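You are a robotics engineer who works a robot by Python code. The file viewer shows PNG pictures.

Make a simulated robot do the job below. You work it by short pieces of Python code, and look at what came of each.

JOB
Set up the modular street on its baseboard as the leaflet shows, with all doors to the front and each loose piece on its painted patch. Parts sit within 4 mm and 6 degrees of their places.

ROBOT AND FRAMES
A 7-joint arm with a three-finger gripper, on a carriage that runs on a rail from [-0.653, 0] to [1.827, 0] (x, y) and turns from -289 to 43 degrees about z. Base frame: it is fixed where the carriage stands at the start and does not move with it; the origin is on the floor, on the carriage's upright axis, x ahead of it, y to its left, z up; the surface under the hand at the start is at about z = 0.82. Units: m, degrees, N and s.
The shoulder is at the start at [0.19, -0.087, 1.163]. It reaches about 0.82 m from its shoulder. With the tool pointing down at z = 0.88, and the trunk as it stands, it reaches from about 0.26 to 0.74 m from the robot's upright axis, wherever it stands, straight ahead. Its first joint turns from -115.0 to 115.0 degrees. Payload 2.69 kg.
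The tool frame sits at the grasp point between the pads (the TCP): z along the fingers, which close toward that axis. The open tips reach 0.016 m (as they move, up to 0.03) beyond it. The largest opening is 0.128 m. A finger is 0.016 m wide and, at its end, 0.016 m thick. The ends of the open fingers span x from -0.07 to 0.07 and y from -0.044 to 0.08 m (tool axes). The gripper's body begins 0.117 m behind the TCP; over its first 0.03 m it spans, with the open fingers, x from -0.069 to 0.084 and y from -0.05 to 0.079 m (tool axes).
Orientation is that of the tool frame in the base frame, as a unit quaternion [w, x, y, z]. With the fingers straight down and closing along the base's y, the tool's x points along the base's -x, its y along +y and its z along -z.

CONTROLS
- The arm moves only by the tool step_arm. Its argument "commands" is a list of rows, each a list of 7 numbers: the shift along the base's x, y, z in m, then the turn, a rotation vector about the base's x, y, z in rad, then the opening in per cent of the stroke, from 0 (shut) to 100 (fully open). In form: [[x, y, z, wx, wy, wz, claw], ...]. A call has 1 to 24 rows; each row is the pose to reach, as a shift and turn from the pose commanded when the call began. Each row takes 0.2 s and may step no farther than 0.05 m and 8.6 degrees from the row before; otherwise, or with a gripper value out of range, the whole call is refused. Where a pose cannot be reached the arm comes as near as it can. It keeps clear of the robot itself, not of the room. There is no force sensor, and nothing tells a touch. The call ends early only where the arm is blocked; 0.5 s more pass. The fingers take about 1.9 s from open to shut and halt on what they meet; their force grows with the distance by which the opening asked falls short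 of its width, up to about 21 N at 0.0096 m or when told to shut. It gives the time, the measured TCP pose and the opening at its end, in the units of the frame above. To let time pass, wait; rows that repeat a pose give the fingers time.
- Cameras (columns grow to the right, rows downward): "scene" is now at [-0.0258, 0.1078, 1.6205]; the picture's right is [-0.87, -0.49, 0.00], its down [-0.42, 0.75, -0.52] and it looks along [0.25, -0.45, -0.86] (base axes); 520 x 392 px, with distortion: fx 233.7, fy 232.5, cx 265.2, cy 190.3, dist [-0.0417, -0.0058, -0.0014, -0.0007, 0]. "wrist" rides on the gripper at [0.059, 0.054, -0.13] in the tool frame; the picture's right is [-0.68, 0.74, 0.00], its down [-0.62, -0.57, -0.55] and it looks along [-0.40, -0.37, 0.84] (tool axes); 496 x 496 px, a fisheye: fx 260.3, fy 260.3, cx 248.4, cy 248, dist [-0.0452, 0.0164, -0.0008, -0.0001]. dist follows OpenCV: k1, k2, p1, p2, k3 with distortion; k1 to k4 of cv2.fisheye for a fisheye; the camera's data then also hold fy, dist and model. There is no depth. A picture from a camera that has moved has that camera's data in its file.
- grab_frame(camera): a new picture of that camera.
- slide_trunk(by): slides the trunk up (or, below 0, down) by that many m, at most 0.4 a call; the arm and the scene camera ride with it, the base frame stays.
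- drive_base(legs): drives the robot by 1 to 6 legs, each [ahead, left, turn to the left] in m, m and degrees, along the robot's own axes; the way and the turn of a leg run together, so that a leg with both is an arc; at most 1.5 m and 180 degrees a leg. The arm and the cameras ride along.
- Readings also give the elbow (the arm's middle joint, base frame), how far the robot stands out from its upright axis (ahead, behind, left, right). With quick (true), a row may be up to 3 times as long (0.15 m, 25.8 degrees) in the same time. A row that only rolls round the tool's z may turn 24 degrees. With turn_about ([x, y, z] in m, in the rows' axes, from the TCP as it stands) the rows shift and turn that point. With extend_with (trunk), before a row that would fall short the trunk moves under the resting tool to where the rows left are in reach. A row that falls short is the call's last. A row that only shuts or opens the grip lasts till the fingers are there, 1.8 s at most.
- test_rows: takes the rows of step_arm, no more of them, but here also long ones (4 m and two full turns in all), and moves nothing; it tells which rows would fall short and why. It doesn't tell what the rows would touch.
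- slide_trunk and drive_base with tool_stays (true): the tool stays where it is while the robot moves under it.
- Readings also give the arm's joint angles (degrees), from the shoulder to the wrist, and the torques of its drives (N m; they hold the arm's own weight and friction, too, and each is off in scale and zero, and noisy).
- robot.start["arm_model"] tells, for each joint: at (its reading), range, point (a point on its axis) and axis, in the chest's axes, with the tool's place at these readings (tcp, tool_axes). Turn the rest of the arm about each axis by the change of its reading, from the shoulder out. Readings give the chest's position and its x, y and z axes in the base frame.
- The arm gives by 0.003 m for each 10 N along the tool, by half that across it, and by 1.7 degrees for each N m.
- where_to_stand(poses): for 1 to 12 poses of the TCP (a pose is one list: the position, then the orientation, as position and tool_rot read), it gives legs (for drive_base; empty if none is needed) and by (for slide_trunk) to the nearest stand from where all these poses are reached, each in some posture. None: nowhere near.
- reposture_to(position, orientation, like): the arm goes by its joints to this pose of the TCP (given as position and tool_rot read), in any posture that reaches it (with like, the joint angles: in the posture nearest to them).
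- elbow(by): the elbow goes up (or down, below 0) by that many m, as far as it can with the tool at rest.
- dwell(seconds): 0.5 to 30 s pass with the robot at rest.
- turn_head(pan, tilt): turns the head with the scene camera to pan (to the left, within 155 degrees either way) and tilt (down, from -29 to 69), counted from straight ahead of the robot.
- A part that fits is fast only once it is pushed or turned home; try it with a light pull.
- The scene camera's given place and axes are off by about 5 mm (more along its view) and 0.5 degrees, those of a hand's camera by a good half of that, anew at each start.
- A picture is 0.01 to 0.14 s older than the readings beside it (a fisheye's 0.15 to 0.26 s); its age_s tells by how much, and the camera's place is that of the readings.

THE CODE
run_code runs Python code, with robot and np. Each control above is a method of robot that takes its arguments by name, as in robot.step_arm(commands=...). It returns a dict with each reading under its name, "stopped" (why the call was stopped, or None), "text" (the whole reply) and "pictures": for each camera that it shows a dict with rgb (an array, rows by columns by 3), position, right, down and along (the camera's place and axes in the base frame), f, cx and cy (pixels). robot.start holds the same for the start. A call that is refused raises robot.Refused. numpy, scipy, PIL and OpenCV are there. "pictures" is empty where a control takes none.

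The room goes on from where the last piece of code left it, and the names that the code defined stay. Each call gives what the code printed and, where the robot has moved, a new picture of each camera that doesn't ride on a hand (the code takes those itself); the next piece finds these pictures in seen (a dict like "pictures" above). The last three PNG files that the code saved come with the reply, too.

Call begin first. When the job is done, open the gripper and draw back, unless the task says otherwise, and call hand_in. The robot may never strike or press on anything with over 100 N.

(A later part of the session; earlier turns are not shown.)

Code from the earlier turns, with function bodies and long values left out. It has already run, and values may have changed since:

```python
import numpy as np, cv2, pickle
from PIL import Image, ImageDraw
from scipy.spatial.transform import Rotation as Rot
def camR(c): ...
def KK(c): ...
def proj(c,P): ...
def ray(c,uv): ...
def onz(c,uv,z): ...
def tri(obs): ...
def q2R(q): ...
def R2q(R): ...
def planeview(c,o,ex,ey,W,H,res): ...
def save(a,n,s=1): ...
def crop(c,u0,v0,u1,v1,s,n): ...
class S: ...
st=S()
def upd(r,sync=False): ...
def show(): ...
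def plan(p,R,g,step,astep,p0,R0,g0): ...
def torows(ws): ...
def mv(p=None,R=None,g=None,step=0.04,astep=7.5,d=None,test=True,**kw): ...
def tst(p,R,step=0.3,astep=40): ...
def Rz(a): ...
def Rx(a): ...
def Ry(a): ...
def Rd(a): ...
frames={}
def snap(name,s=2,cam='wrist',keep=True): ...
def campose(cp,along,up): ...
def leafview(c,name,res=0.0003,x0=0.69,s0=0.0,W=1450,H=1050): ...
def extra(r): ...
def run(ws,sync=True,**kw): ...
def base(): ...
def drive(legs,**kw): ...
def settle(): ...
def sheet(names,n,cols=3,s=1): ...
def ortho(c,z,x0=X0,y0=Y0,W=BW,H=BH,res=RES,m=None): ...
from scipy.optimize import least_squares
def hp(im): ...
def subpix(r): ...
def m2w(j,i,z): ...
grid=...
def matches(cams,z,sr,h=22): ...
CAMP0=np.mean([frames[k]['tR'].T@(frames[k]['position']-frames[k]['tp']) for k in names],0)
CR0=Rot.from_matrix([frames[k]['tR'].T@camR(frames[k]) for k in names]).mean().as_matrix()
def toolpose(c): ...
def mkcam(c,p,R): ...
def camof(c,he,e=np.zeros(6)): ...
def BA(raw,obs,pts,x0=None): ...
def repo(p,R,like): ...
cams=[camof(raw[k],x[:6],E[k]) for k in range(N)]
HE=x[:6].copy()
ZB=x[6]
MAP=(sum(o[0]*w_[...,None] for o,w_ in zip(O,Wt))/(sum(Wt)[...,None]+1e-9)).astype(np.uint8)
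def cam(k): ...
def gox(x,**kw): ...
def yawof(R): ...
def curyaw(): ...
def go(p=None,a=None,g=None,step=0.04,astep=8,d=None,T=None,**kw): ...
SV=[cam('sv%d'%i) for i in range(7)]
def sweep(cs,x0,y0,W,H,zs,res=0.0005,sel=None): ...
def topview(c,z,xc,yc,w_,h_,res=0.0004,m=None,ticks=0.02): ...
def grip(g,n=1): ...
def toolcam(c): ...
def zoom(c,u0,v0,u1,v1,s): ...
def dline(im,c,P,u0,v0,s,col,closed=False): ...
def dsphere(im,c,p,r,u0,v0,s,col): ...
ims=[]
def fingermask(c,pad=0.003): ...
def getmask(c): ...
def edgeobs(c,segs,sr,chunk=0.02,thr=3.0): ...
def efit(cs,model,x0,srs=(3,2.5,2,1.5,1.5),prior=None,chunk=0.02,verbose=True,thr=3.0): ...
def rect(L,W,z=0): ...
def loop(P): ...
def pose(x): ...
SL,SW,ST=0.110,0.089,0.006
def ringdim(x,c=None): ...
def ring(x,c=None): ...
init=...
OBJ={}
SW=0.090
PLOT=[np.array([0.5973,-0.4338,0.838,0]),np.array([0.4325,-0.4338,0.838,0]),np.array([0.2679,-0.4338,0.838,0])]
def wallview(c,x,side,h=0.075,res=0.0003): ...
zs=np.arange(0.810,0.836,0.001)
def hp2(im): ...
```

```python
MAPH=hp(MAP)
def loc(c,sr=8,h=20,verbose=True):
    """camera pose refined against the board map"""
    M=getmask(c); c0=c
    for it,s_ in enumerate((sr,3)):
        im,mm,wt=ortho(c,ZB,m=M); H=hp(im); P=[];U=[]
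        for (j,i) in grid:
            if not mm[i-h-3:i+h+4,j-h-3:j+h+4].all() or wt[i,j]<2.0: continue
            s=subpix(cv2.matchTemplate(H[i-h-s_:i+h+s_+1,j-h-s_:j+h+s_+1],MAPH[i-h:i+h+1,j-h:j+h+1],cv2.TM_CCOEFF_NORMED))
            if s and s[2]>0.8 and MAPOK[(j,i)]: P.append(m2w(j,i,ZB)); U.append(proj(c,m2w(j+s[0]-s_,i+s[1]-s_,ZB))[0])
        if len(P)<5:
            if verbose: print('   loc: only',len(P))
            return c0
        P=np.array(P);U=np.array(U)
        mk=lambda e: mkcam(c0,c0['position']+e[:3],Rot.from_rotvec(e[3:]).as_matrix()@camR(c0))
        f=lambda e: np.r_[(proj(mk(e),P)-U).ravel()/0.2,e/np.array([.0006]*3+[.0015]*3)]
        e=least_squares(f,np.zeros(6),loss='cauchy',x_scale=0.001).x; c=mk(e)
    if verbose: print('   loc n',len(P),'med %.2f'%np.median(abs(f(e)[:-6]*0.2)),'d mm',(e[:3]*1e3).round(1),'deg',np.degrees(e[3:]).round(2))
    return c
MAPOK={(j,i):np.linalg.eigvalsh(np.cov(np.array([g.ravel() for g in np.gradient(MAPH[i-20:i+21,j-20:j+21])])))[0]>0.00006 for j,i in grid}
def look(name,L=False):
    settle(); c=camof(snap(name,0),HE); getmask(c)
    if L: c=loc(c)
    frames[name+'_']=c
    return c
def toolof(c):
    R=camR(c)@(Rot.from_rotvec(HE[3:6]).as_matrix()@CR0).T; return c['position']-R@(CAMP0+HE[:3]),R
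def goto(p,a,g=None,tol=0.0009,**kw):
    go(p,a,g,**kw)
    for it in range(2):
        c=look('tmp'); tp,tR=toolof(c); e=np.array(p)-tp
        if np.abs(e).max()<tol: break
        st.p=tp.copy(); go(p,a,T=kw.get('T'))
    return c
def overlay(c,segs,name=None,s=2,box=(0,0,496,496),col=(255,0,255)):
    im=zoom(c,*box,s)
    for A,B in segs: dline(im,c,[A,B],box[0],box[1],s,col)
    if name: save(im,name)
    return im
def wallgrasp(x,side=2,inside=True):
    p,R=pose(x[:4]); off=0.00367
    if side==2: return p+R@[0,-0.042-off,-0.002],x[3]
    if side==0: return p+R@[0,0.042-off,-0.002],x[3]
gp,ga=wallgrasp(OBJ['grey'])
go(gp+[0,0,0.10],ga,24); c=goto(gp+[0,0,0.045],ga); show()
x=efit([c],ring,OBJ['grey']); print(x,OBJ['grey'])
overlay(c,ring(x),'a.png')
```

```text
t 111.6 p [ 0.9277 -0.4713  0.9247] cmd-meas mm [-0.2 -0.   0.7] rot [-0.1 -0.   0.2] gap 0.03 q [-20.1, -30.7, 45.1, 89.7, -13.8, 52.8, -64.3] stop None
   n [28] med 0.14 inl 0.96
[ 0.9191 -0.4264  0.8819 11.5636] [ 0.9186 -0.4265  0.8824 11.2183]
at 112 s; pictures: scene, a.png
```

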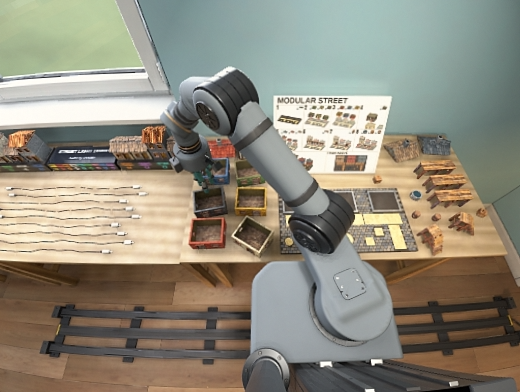

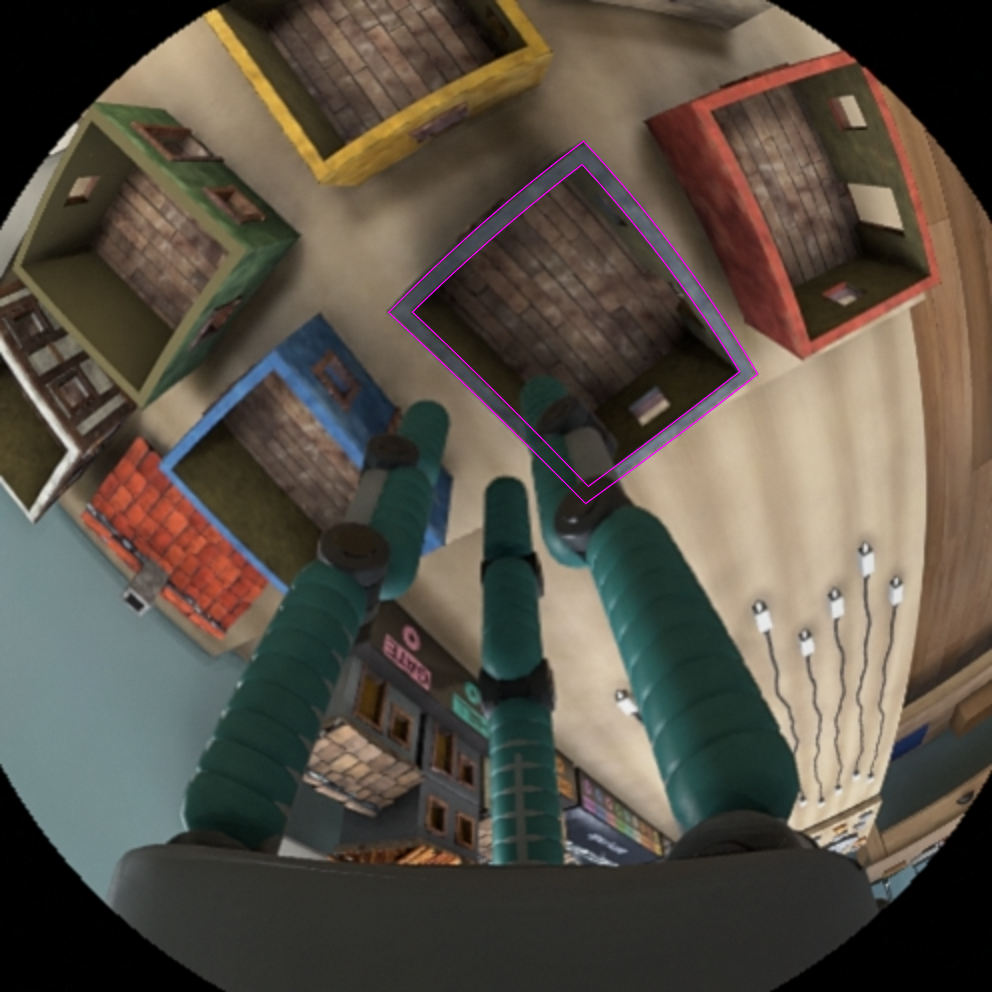

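```python
def x2T(x):
    p,R=pose(x); T=np.eye(4);T[:3,:3]=R;T[:3,3]=p; return T
def T2x(T):
    R=T[:3,:3]; z=R[:,2]; ax=np.cross([0,0,1],z); s=np.linalg.norm(ax); rv=ax/(s+1e-12)*np.arctan2(s,z[2]); M=Rot.from_rotvec(-rv).as_matrix()@R
    return np.r_[T[:3,3],np.degrees(np.arctan2(M[1,0],M[0,0])),np.degrees(rv[:2])]
def toolT(c):
    p,R=toolof(c);T=np.eye(4);T[:3,:3]=R;T[:3,3]=p;return T
def fmt(x): return '[%.1f %.1f %.1f | yaw %.2f'%(x[0]*1e3,x[1]*1e3,x[2]*1e3,x[3])+(' tilt %.2f %.2f]'%(x[4],x[5]) if len(x)>4 else ']')
def held(c,model,G,srs=(6,4,3,2,1.5),**kw):
    x=efit([c],model,T2x(toolT(c)@G),srs=srs,**kw); return x,np.linalg.inv(toolT(c))@x2T(x)
OBJ['grey']=x; gp,ga=wallgrasp(x)
c=goto(gp,ga,step=0.015); x=efit([c],ring,np.r_[OBJ['grey'],0,0]); print('before',fmt(x)); G=np.linalg.inv(toolT(c))@x2T(x)
grip(13); print(grip(0,2)); c=look('h0'); x,G=held(c,ring,G); print('gripped',fmt(x),st.r['finger_gap'])
go(d=(0,0,0.015),step=0.008); c=look('h1'); x,G=held(c,ring,G); print('lifted',fmt(x),st.r['finger_gap'],G[:3,3]); show()
overlay(c,ring(x),'a.png')
```

```text
n [22] med 0.12 inl 0.82
before [918.7 -425.4 880.1 | yaw 10.82 tilt -1.33 -2.79]
0.0132
   n [26] med 0.22 inl 0.81
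gripped [918.4 -424.6 879.4 | yaw 10.94 tilt -0.44 -3.11] 0.0132
   n [24] med 0.33 inl 0.79
lifted [917.9 -425.7 893.6 | yaw 11.00 tilt -0.79 -2.78] 0.0132 [0.0014 0.0467 0.0002]
t 118.2 p [ 0.9286 -0.471   0.8932] cmd-meas mm [-0.3 -0.1  1.7] rot [-0.1 -0.1 -0. ] gap 0.0132 q [-19.9, -31.2, 49.2, 89.9, -12.4, 47.7, -63.1] stop None
at 118 s; pictures: scene, a.png
```

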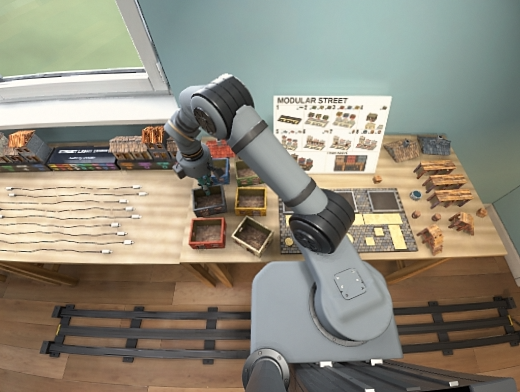

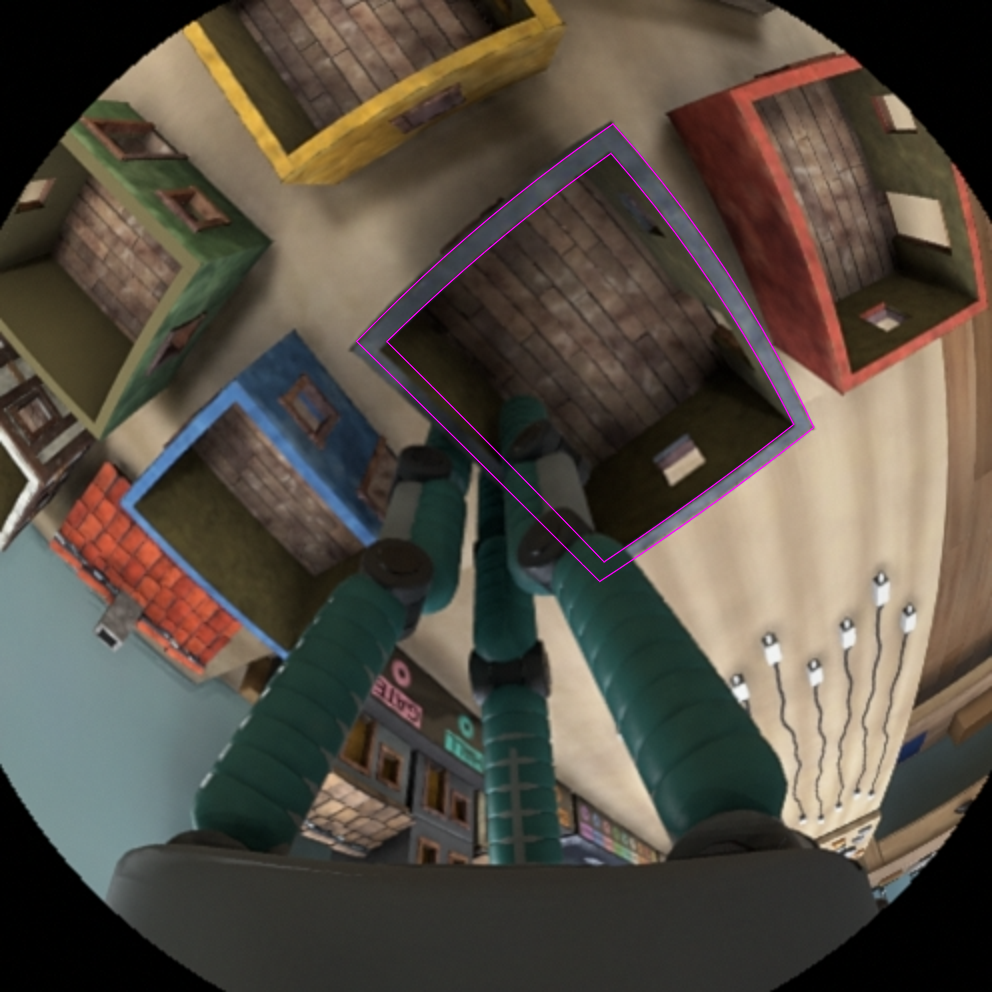

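```python
def bright(c,g=0.55):
    d=dict(c); d['rgb']=(255*(c['rgb']/255.)**g).astype(np.uint8); return d
Gn=np.linalg.inv(np.block([[Rd(0),np.zeros((3,1))],[np.zeros((1,3)),1]]))@x2T([0,0.04567,0.002,0])
c=frames['h1_']
x0=T2x(toolT(c)@Gn); print(fmt(x0))
x=efit([c],ring,x0,srs=(4,3,2,1.5),prior=[.002,.002,.002,1,.5,.5],chunk=0.012,thr=2); print(fmt(x))
im=overlay(bright(c),ring(x),None,5,(160,45,425,305))
for o in edgeobs(c,ring(x),2.5,0.012,2):
    uv=(o[2]-[160,45]+.5)*5-.5; cv2.circle(im,tuple(np.round(uv).astype(int)),3,(0,255,0),-1)
save(im,'a.png')
```

```text
[919.4 -426.4 895.8 | yaw 11.57 tilt 0.13 0.08]
   n [43] med 0.27 inl 0.67
[917.6 -426.5 896.1 | yaw 11.47 tilt -0.26 -0.32]
at 118 s; pictures: a.png
```

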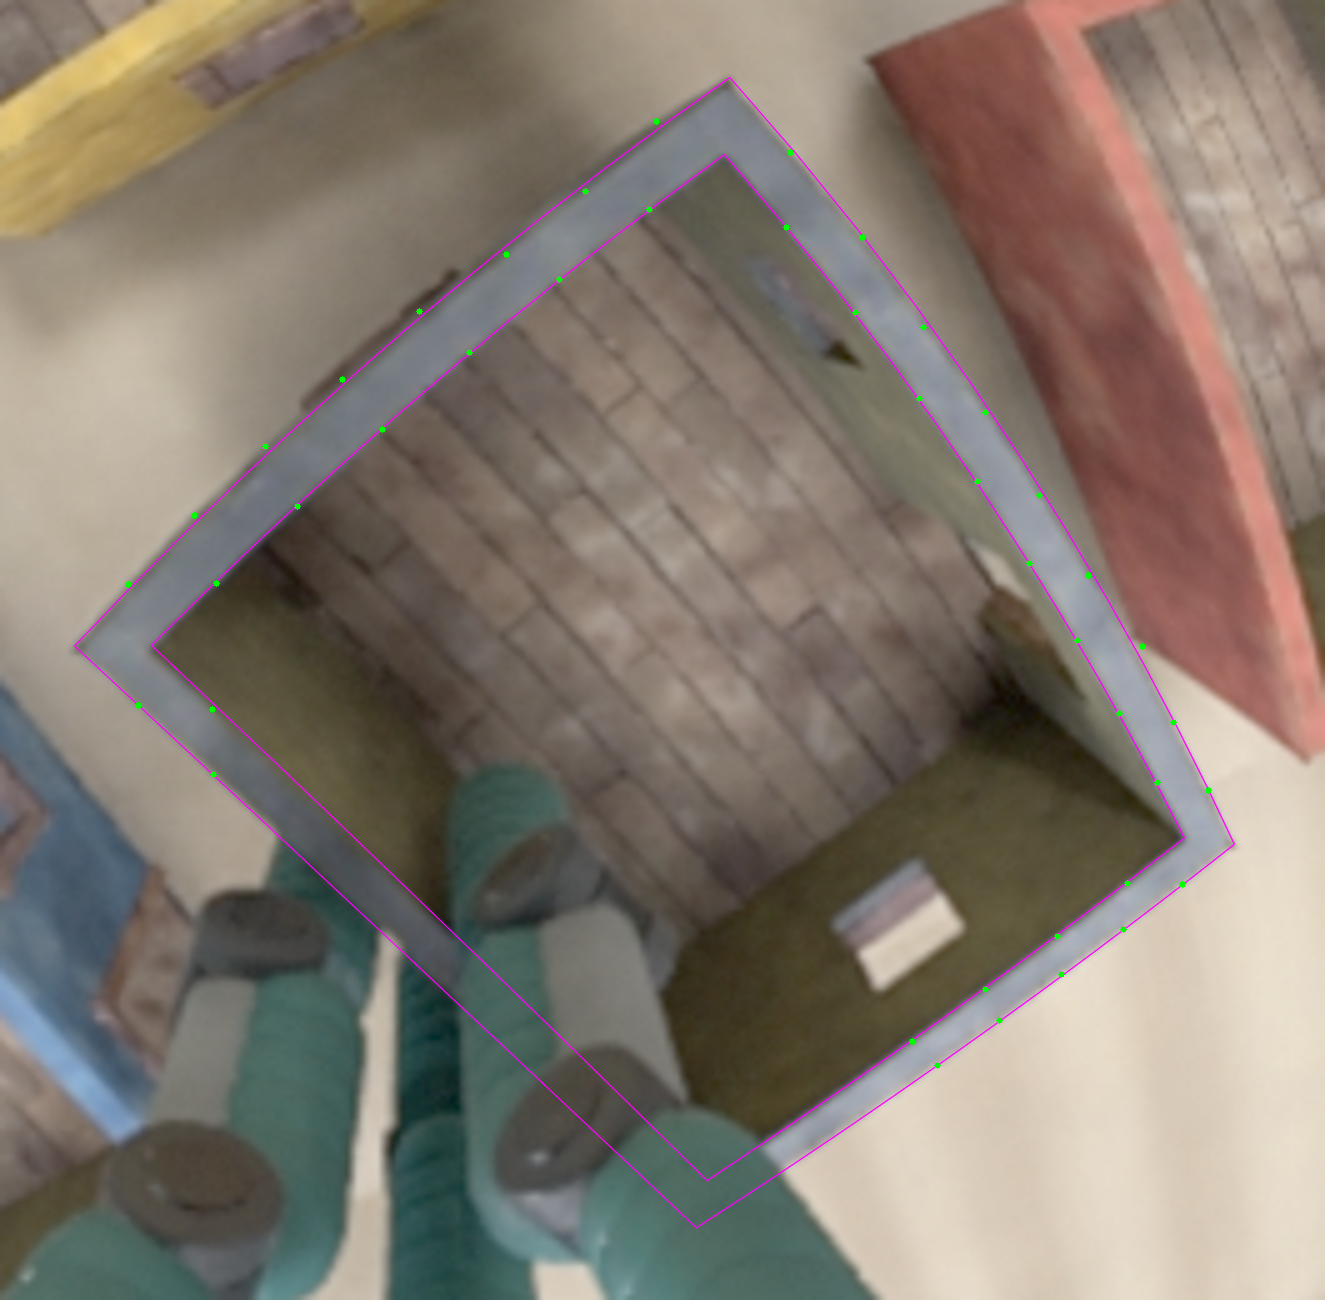

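```python
PR=[.002,.002,.002,1,.5,.5]
def held(c,model,G,srs=(4,3,2,1.5),prior=PR,**kw):
    x=efit([c],model,T2x(toolT(c)@G),srs=srs,prior=prior,chunk=0.012,thr=2,**kw); return x,np.linalg.inv(toolT(c))@x2T(x)
def aim(tgt,G,dz,level=False):
    """tool pose that puts the held thing at tgt + dz"""
    if level:
        T=x2T(np.r_[tgt[:2],tgt[2]+dz,tgt[3]])@np.linalg.inv(G); return T[:3,3],T[:3,:3]
    xo=T2x(np.block([[Rd(0),np.zeros((3,1))],[np.zeros((1,3)),1]])@G); a=tgt[3]-xo[3]
    return np.r_[tgt[:2],tgt[2]+dz]-Rz(a)@xo[:3],Rd(a)
def servo(tgt,G,dz,model,name='sv',n=4,tol=0.0005,L=True,step=0.01,level=False,refit=True,prior=PR):
    for it in range(n):
        c=look(name,L)
        if refit: x,G=held(c,model,G,verbose=False,prior=prior)
        else: x=T2x(toolT(c)@G)
        p,R=aim(tgt,G,dz,level); tp,tR=toolof(c); e=p-tp; er=Rot.from_matrix(R@tR.T).as_rotvec()
        print('  obj',fmt(x),'err',(e*1e3).round(1),np.degrees(er).round(2),efit.last)
        if (np.abs(e[:2]).max()<tol and abs(e[2])<0.001 and np.degrees(abs(er)).max()<0.4) or it==n-1: break
        mv(st.p+e,Rot.from_rotvec(er).as_matrix()@st.R,step=step,astep=3)
    return c,x,G
G=np.linalg.inv(toolT(c))@x2T(x)
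go(d=(0,0,0.09),step=0.025); go(a=0); gox(0.33)
tgt=PLOT[0]+[0,0,0.056,0]
p,R=aim(tgt,G,0.09); go(p,yawof(R),step=0.03); go(p-[0,0,0.07],step=0.02); show()
c,x,G=servo(tgt,G,0.012,ring)
overlay(bright(c,0.8),ring(x)+ring(PLOT[0]),'a.png')
```

```text
base [0.336, 0.0014, -89.9] None
t 124.7 p [ 0.5998 -0.479   0.9103] cmd-meas mm [-0.6 -0.7  1.4] rot [0.1 0.  0.2] gap 0.0127 q [-9.7, -32.8, 38.5, 109.6, -9.4, 37.1, -57.2] stop None
   loc n 32 med 0.05 d mm [ 0.  -0.5 -0.3] deg [ 0.01 -0.01  0.03]
  obj [597.8 -434.5 912.5 | yaw -0.12 tilt -0.88 -0.65] err [-0.4  0.7 -6.6] [0.08 0.08 0.12] (43, 0.25656498514477877, 0.7906976744186046)
   loc n 31 med 0.04 d mm [ 0.3 -0.1 -1. ] deg [ 0.02 -0.04  0.04]
  obj [596.8 -433.6 906.3 | yaw -0.11 tilt -0.99 -0.67] err [ 0.6 -0.2 -0.3] [0.03 0.03 0.11] (45, 0.2145450970931806, 0.8222222222222222)
   loc n 31 med 0.04 d mm [ 0.3  0.1 -0.1] deg [-0.01  0.01  0.02]
  obj [597.3 -433.7 905.1 | yaw 0.37 tilt -1.00 -0.74] err [-0.3 -0.1  0.9] [-0.01  0.05 -0.37] (41, 0.19262138757429223, 0.9024390243902439)
at 127 s; pictures: scene, a.png
```

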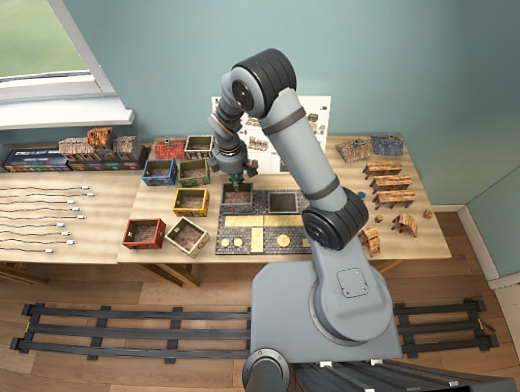

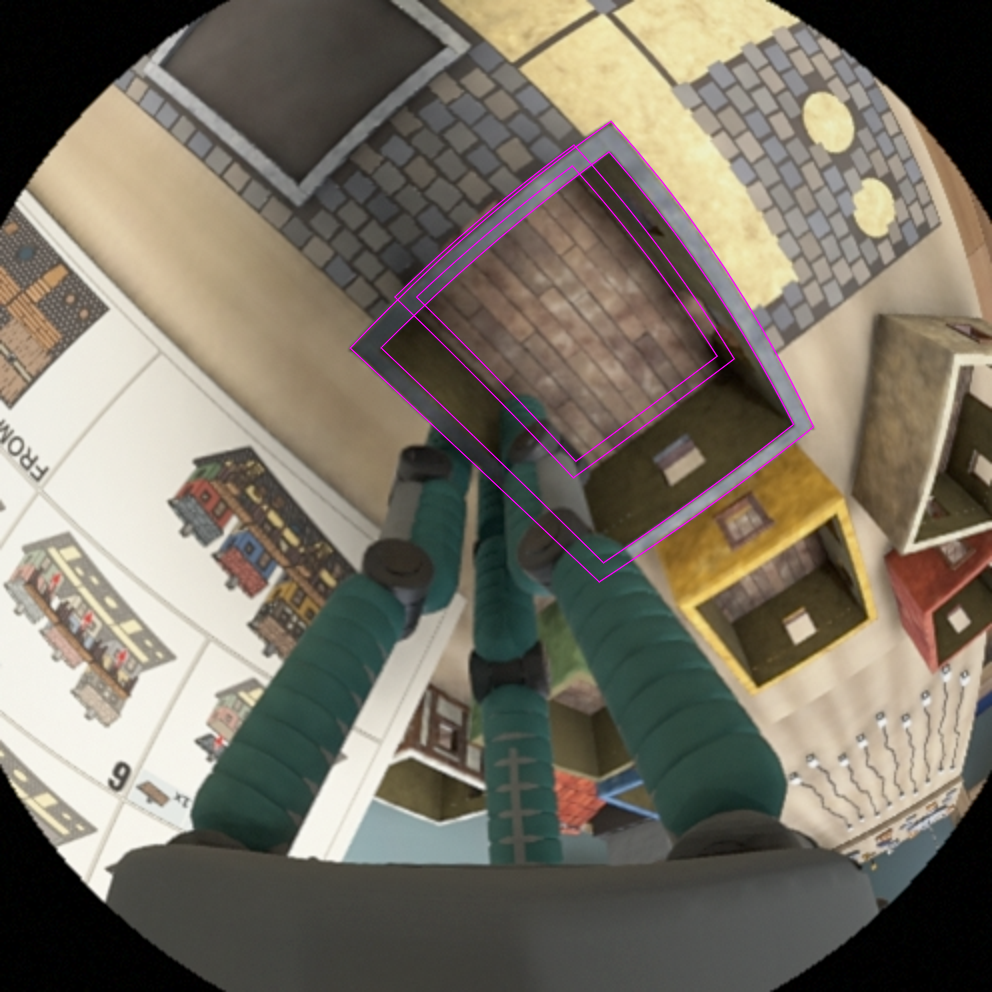

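```python
def turn_obj(x,rv_deg):
    Rr=Rot.from_rotvec(np.radians(rv_deg)).as_matrix(); o=np.array(x[:3]); mv(o+Rr@(st.p-o),Rr@st.R,step=0.01,astep=3)
turn_obj(x,[0.8,0.3,-0.15])
for dz in (0.007,0.003,0.0005):
    c=look('sv',True); x,G=held(c,ring,G,verbose=False); b=(x2T(x)@[0,0,-0.056,1])[:3]; print(fmt(x),'bottom',b*1e3)
    e=np.r_[tgt[:2]-0.5*(b[:2]+x[:2]),tgt[2]+dz-x[2]]; mv(d=e,step=0.003)
c=look('sv',True); x,G=held(c,ring,G); print(fmt(x),G[:3,3]); show()
```

```text
loc n 33 med 0.03 d mm [ 0.4 -0.   0.2] deg [ 0.03 -0.04  0.01]
[597.7 -433.7 905.5 | yaw 0.13 tilt -0.39 -0.24] bottom [ 597.9079 -434.0495  849.5165]
   loc n 31 med 0.04 d mm [0.3 0.7 0.6] deg [ 0.03 -0.03 -0.01]
[597.0 -432.6 902.0 | yaw 0.13 tilt -0.36 -0.29] bottom [ 597.2728 -432.9898  845.9793]
   loc n 31 med 0.04 d mm [-0.3  0.1  0.5] deg [ 0.03  0.   -0.03]
[597.3 -433.9 895.8 | yaw 0.12 tilt -0.34 -0.28] bottom [ 597.5706 -434.2402  839.842 ]
   loc n 31 med 0.05 d mm [-0.6  0.2 -0.5] deg [ 0.    0.03 -0.03]
   n [45] med 0.26 inl 0.80
[597.3 -434.0 895.0 | yaw 0.06 tilt -0.28 -0.34] [ 0.0016  0.0461 -0.0019]
t 132.2 p [ 0.5992 -0.4807  0.8932] cmd-meas mm [-0.4  0.9  0.1] rot [0.2 0.1 0.1] gap 0.0127 q [-9.7, -32.6, 41.6, 108.8, -8.5, 35.2, -57.3] stop None
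at 132 s; pictures: scene
```

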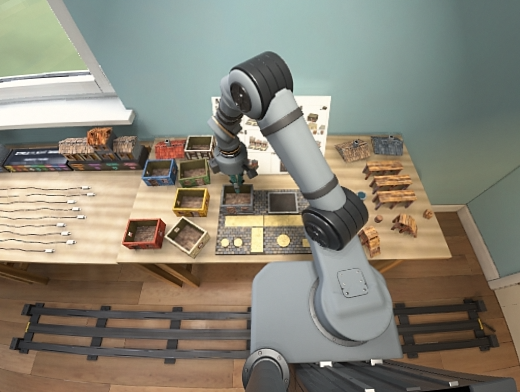

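```python
mv(d=(0,0,-0.0013)); c=look('sv',True); x,G=held(c,ring,G); print(fmt(x),G[:3,3])
grip(13); grip(24,2); c=look('sv',True); x,_=held(c,ring,G); print('released',fmt(x))
mv(d=(0,0,0.05),step=0.015); c1=look('v1',True)
go((0.56,-0.42,0.98),-45); c2=look('v2',True)
go((0.58,-0.40,0.99),-130); c3=look('v3',True)
x=efit([c1,c2,c3],ring,np.r_[tgt,0,0]); print(fmt(x))
save(np.hstack([overlay(c2,ring(x)),overlay(c3,ring(x))]),'a.png')
```

```text
loc n 31 med 0.04 d mm [-0.1  0.5 -0.2] deg [ 0.01  0.01 -0.04]
   n [41] med 0.22 inl 0.88
[597.2 -434.0 895.0 | yaw 0.04 tilt -0.21 -0.47] [ 0.0017  0.046  -0.002 ]
   loc n 30 med 0.04 d mm [-0.5 -0.2 -0.3] deg [-0.04  0.07  0.04]
   n [40] med 0.23 inl 0.85
released [596.9 -433.5 894.8 | yaw -0.06 tilt -0.43 -0.50]
   loc n 39 med 0.03 d mm [ 0.  -0.   0.6] deg [ 0.03 -0.01  0.04]
   loc n 105 med 0.05 d mm [-0.8 -1.2 -0.1] deg [ 0.09  0.02 -0.02]
   loc n 42 med 0.05 d mm [-0.8  0.2  0.1] deg [-0.01  0.01  0.15]
   n [28, 25, 31] med 0.24 inl 0.81
[596.9 -433.9 894.8 | yaw -0.05 tilt 0.95 0.47]
at 142 s; pictures: scene, a.png
```

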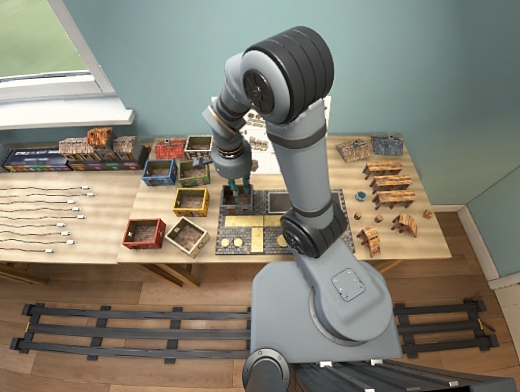

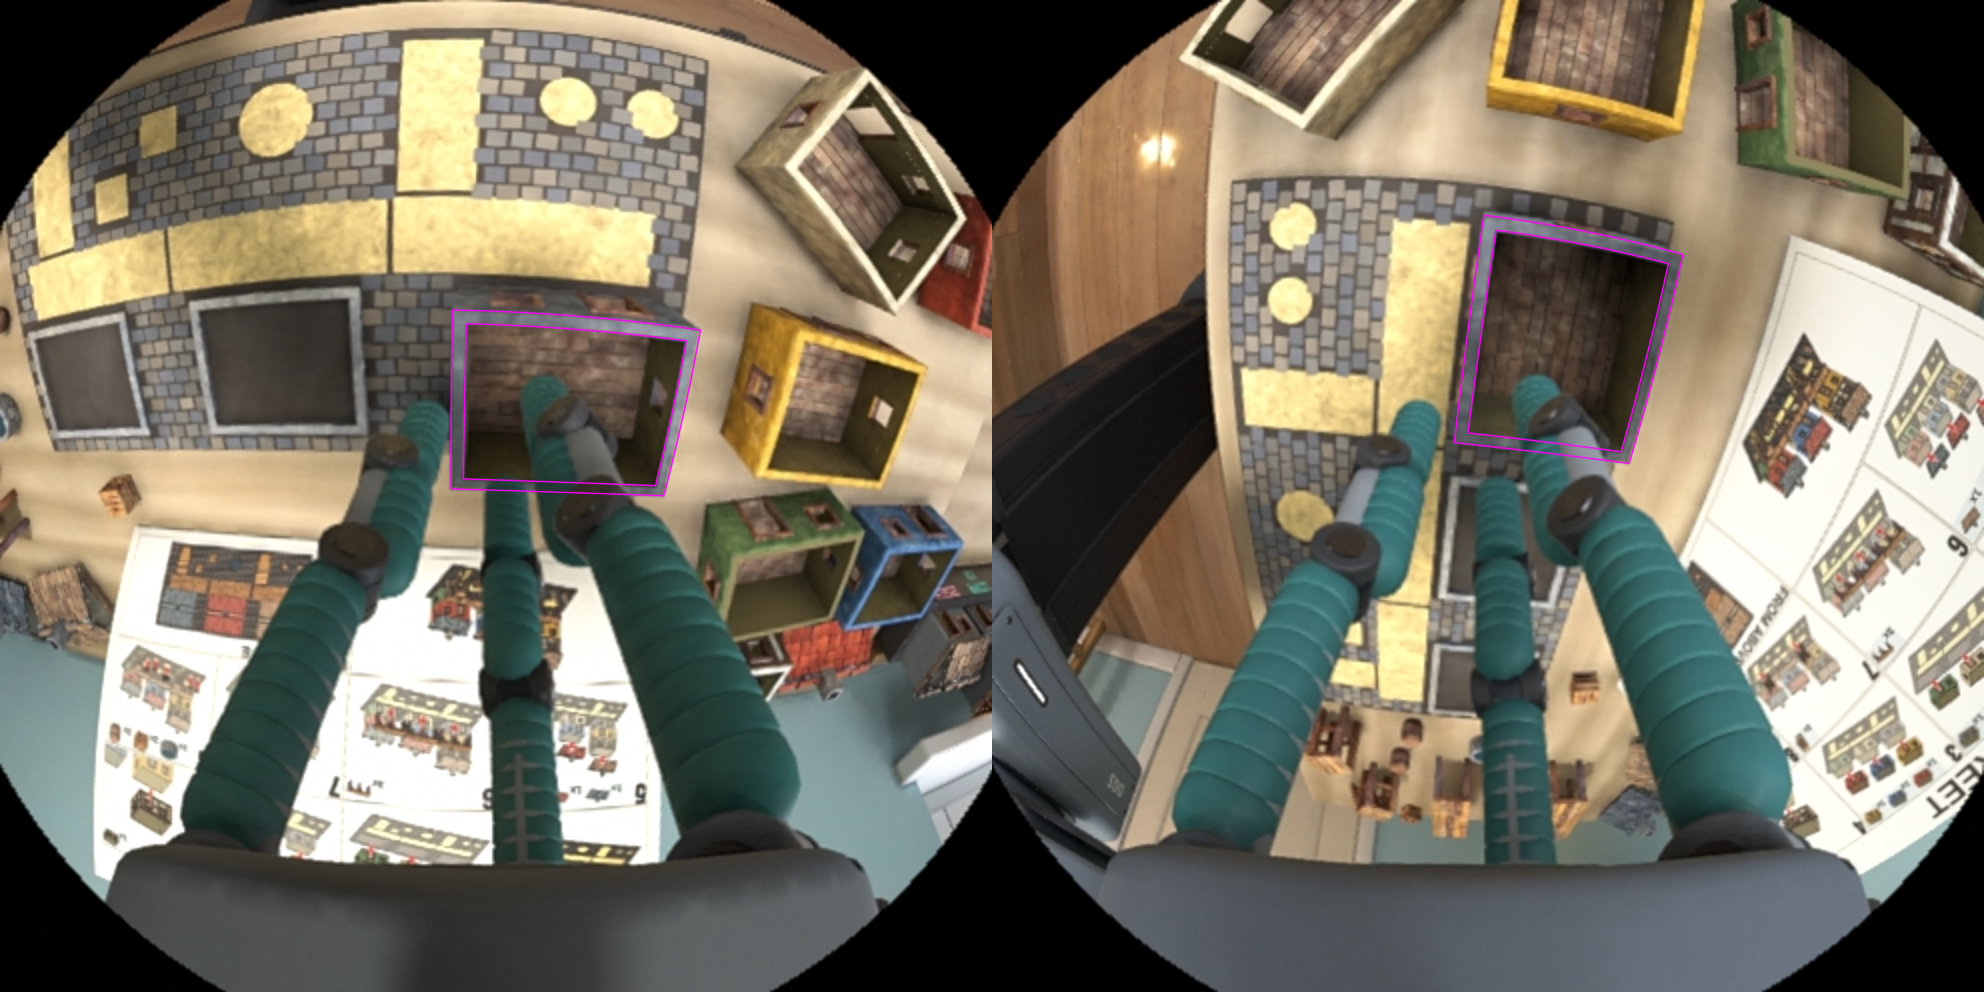

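```python
PLACED={'grey':x}
print('table edge',efit(cams+SV,lambda y,c:[(np.array([0.1,y[0],y[1]]),np.array([0.95,y[0],y[1]]))],[-0.2225,0.823],verbose=False),efit.last)
def pick_storey(k,side=2,zc=1.0,lift=0.10):
    gp,ga=wallgrasp(OBJ[k],side)
    go(np.r_[gp[:2],max(zc,st.p[2])],ga,24); c=goto(gp+[0,0,0.045],ga)
    x=efit([c],ring,OBJ[k]); print(k,fmt(x),'was',fmt(OBJ[k]))
    assert np.abs(x[:3]-OBJ[k][:3]).max()<0.003 and abs(x[3]-OBJ[k][3])<2
    x[2]=OBJ[k][2]; gp,ga=wallgrasp(x,side); c=goto(gp,ga,step=0.015); show()
    G=np.linalg.inv(toolT(c))@x2T(x)
    grip(13); gap=grip(0,2); print('gap',gap); assert 0.010<gap<0.019
    go(d=(0,0,0.015),step=0.008); c=look('h1'); x,G=held(c,ring,G); print('lifted',fmt(x),G[:3,3])
    assert x[2]>OBJ[k][2]+0.010
    overlay(bright(c,0.8),ring(x),'a.png')
    go(d=(0,0,lift-0.015),step=0.025)
    return G
G=pick_storey('cream')
```

```text
table edge [-0.2172  0.8206] (369, 0.1795471600660857, 0.9051490514905149)
   n [30] med 0.27 inl 0.90
cream [760.5 -293.0 881.8 | yaw -32.49] was [759.2 -293.3 882.8 | yaw -32.66]
t 149.2 p [ 0.7365 -0.3324  0.8819] cmd-meas mm [-0.5  0.9 -1.1] rot [ 0.2 -0.1  0. ] gap 0.0308 q [-32.2, -34.7, 42.0, 112.4, -8.1, 29.7, 2.4] stop None
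gap 0.0132
   n [42] med 0.29 inl 0.71
lifted [760.1 -293.5 895.6 | yaw -32.13 tilt -0.32 -0.86] [0.0005 0.0456 0.0002]
at 154 s; pictures: scene, a.png
```

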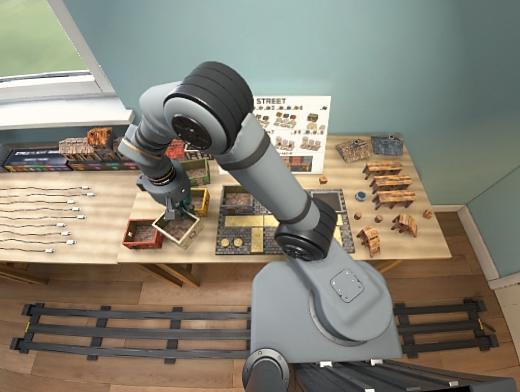

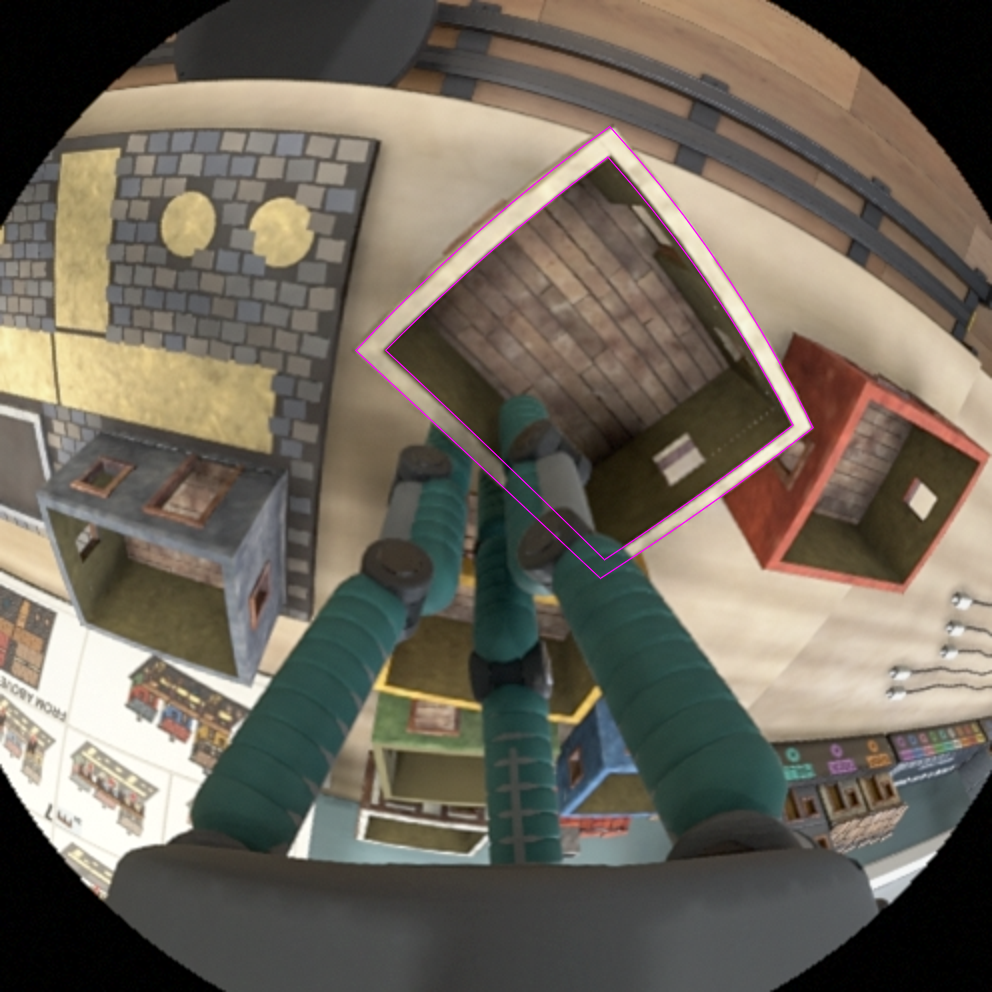

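```python
SH=0.0566
def place_storey(k,tgt,G,zc,cx,lev=0.6):
    go((st.p[0],st.p[1],max(zc,st.p[2])),step=0.03)
    p,R=aim(tgt,G,0); a=yawof(R)
    go((st.p[0],p[1],st.p[2]),a,step=0.03); gox(cx)
    go(np.r_[p[:2],st.p[2]],a,step=0.03); go(p+[0,0,0.02],a,step=0.02); show()
    c,x,G=servo(tgt,G,0.013,ring,n=3,tol=0.0008)
    turn_obj(x,[lev,0,tgt[3]-x[3]])
    for dz in (0.0075,0.004,0.001,-0.0008):
        c=look('sv',True); x,G2=held(c,ring,G,verbose=False); print('  ',fmt(x),(G2[:3,3]-G[:3,3]).round(4),efit.last)
        assert np.abs(G2[:3,3]-G[:3,3]).max()<0.002 and np.abs(x[:2]-tgt[:2]).max()<0.0025
        mv(d=np.r_[0.8*(tgt[:2]-x[:2]),tgt[2]+dz-x[2]],step=0.003)
    c=look('sv',True); x,G2=held(c,ring,G); print('down',fmt(x),(G2[:3,3]-G[:3,3]).round(4))
    assert x[2]<tgt[2]+0.002
    grip(13); grip(24,2); c=look('sv',True); x,_=held(c,ring,G2); print('released',fmt(x))
    mv(d=(0,0,0.05),step=0.015); c1=look('v1',True)
    go((tgt[0]+0.0,-0.44,tgt[2]+0.09),-50); c2=look('v2',True)
    x=efit([c1,c2],ring,np.r_[tgt,0,0],prior=[.01,.01,.01,5,2,2]); print('final',fmt(x)); PLACED[k]=x
    overlay(c2,ring(x),'b.png')
place_storey('cream',PLOT[1]+[0,0,SH,0],G,0.99,0.17)
```

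```text
base [0.1711, 0.0002, -89.9] None
t 160.5 p [ 0.4315 -0.4804  0.9143] cmd-meas mm [1.2 1.  0.5] rot [-0.1 -0.1 -0.2] gap 0.0129 q [-11.0, -30.0, 37.2, 111.3, -9.4, 36.8, -58.3] stop None
   loc n 71 med 0.04 d mm [-0.2  0.2 -0.4] deg [-0.03  0.02 -0.09]
  obj [431.8 -435.1 913.1 | yaw 0.09 tilt 0.24 -0.88] err [ 0.7  1.3 -5.4] [-0.14 -0.16 -0.09] (42, 0.3276394902577168, 0.6428571428571429)
   loc n 71 med 0.03 d mm [ 0.2 -0.2 -0.1] deg [-0.01 -0.   -0.03]
  obj [432.9 -433.1 908.0 | yaw 0.04 tilt -0.09 -0.90] err [-0.4 -0.7 -0.3] [-0.1  -0.13 -0.04] (43, 0.44248825537295716, 0.6511627906976745)
   loc n 71 med 0.04 d mm [ 0.2 -0.2  0. ] deg [-0.01  0.01 -0.03]
   [432.8 -433.0 908.0 | yaw 0.01 tilt -0.15 -0.93] [ 0.  0. -0.] (42, 0.4007660685547816, 0.6190476190476191)
   loc n 67 med 0.04 d mm [ 0.4  0.5 -0.5] deg [-0.04  0.02 -0.04]
   [432.7 -434.1 902.1 | yaw 0.06 tilt 0.00 -0.94] [ 0.0001  0.     -0.0001] (46, 0.35821295036453427, 0.6739130434782609)
   loc n 66 med 0.04 d mm [ 0.6 -0.1 -0.4] deg [-0.09  0.03 -0.09]
   [432.7 -434.0 899.4 | yaw -0.02 tilt -0.25 -0.94] [ 0.  0. -0.] (43, 0.3731341334552422, 0.627906976744186)
   loc n 65 med 0.04 d mm [-0.6 -0.2  0.1] deg [-0.07  0.   -0.02]
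   [432.4 -433.7 895.7 | yaw -0.23 tilt 0.11 -0.98] [-0.0001 -0.0002  0.0001] (43, 0.34503033600445554, 0.6046511627906976)
   loc n 65 med 0.04 d mm [-0.3 -0.3  0.1] deg [-0.02  0.02 -0.05]
   n [45] med 0.36 inl 0.67
down [432.7 -433.9 893.6 | yaw -0.25 tilt 0.01 -1.09] [-0.     -0.0002  0.0001]
   loc n 65 med 0.04 d mm [-0.3 -0.3  0.1] deg [-0.03  0.03 -0.05]
   n [40] med 0.36 inl 0.68
released [432.8 -433.8 893.6 | yaw -0.27 tilt -0.28 -1.01]
   loc n 80 med 0.04 d mm [ 0.1 -0.2  0.2] deg [-0.01  0.03 -0.08]
   loc n 111 med 0.04 d mm [ 0.1 -0.1  0.4] deg [-0.06 -0.02 -0.12]
   n [30, 25] med 0.25 inl 0.73
final [432.2 -433.5 894.6 | yaw -0.20 tilt 1.28 1.04]
at 174 s; pictures: scene, b.png
```

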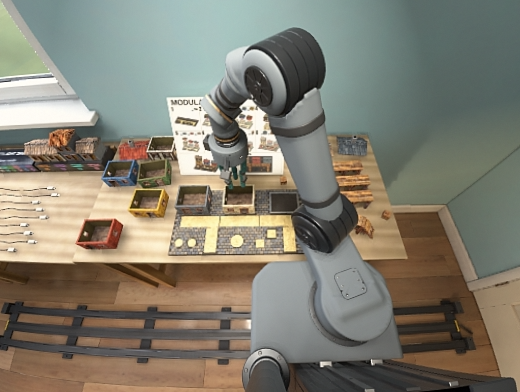

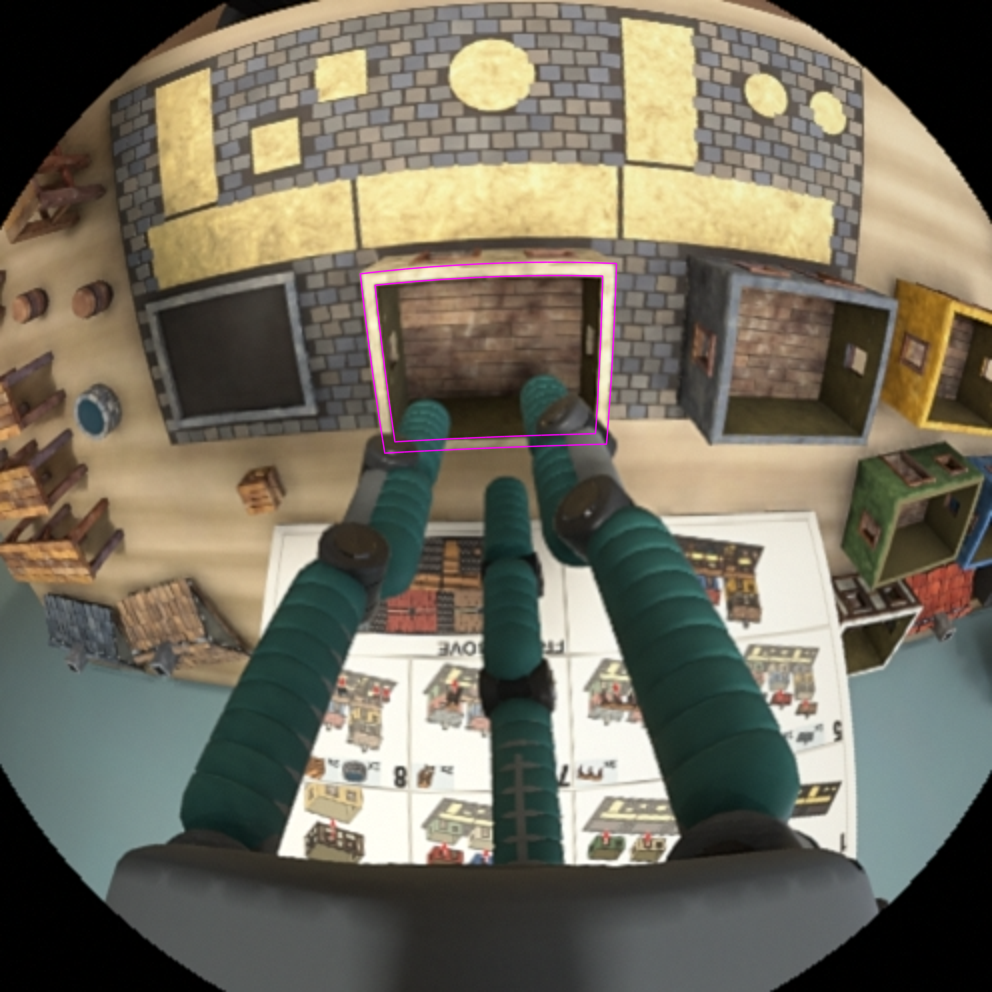

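```python
gox(0.55); G=pick_storey('green',lift=0.11)
place_storey('green',PLOT[2]+[0,0,SH,0],G,1.0,0.02,lev=0.5)
```

```text
base [0.5567, -0.0003, -90.2] None
   n [30] med 0.15 inl 0.90
green [777.1 -563.0 881.8 | yaw 9.94] was [776.7 -563.1 882.4 | yaw 9.70]
t 184.0 p [ 0.7849 -0.6091  0.8814] cmd-meas mm [ 0.   1.1 -1. ] rot [ 0.1 -0.1  0.1] gap 0.03 q [-7.0, -21.6, 55.1, 79.8, -14.0, 52.4, -85.1] stop None
gap 0.0132
   n [42] med 0.25 inl 0.88
lifted [776.4 -561.8 897.5 | yaw 9.61 tilt -1.10 -1.60] [ 0.0004  0.0459 -0.0007]
base [0.0213, -0.0028, -89.8] None
t 195.6 p [ 0.2711 -0.4793  0.9129] cmd-meas mm [-2.6 -0.4  1. ] rot [-0.   0.1 -0.1] gap 0.0129 q [-8.4, -32.2, 36.4, 113.2, -8.8, 35.1, -58.9] stop None
   loc n 87 med 0.04 d mm [0.8 0.3 0.5] deg [-0.07  0.08 -0.04]
  obj [272.6 -432.7 913.4 | yaw 0.35 tilt -1.14 -0.44] err [-5.  -1.1 -5.9] [ 0.09  0.06 -0.35] (43, 0.20121429168072424, 0.8604651162790697)
   loc n 81 med 0.03 d mm [0.2 0.1 0.2] deg [-0.14  0.1  -0.03]
  obj [268.7 -434.5 908.1 | yaw -0.15 tilt -0.97 0.16] err [-0.6  0.7 -0.6] [ 0.1  -0.45  0.16] (41, 0.24672718271871608, 0.8536585365853658)
   loc n 80 med 0.04 d mm [0.3 0.2 0.2] deg [-0.06  0.02 -0.07]
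  obj [267.7 -433.5 906.8 | yaw -0.16 tilt -1.02 -0.29] err [ 0.3 -0.3  0.7] [0.11 0.08 0.16] (45, 0.24713724230593725, 0.9111111111111111)
   loc n 80 med 0.04 d mm [ 1.2 -0.4  0.4] deg [-0.09  0.13 -0.06]
   [266.8 -433.6 907.0 | yaw -0.16 tilt -0.55 -0.27] [-0. -0. -0.] (45, 0.2705032467505528, 0.8888888888888888)
   loc n 79 med 0.03 d mm [ 1.3  0.1 -0.1] deg [-0.14  0.12 -0.06]
   [268.6 -434.6 901.9 | yaw -0.11 tilt -0.42 -0.13] [ 0.     -0.0001 -0.0003] (41, 0.2744780344394907, 0.9512195121951219)
   loc n 76 med 0.03 d mm [ 0.2  0.1 -0.3] deg [-0.05  0.08 -0.07]
   [267.7 -433.9 898.7 | yaw -0.18 tilt -0.35 -0.37] [ 0.0001 -0.0001 -0.0002] (41, 0.2261179232460982, 0.8536585365853658)
   loc n 76 med 0.04 d mm [ 0.8 -0.4  0.8] deg [-0.03  0.06 -0.08]
   [267.8 -433.7 895.6 | yaw -0.14 tilt -0.48 -0.31] [-0.0001  0.      0.0001] (43, 0.2141961901670927, 0.8604651162790697)
   loc n 75 med 0.03 d mm [ 0.3 -0.3  0.8] deg [-0.09  0.09 -0.01]
   n [44] med 0.22 inl 0.89
down [267.8 -433.7 894.8 | yaw -0.14 tilt -0.66 -0.14] [-0.0001  0.     -0.0001]
   loc n 74 med 0.03 d mm [ 0.7  0.1 -0.5] deg [-0.11  0.03 -0.09]
   n [42] med 0.24 inl 0.86
released [267.9 -433.2 894.3 | yaw -0.05 tilt -0.57 -0.58]
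   loc n 92 med 0.03 d mm [ 0.4 -0.1  1.2] deg [-0.12 -0.   -0.04]
   loc n 78 med 0.03 d mm [ 1.3  1.5 -0.2] deg [-0.06  0.02 -0.11]
   n [28, 24] med 0.17 inl 0.88
final [267.3 -433.4 895.2 | yaw 0.16 tilt 0.12 0.87]
at 210 s; pictures: scene, a.png, b.png
```

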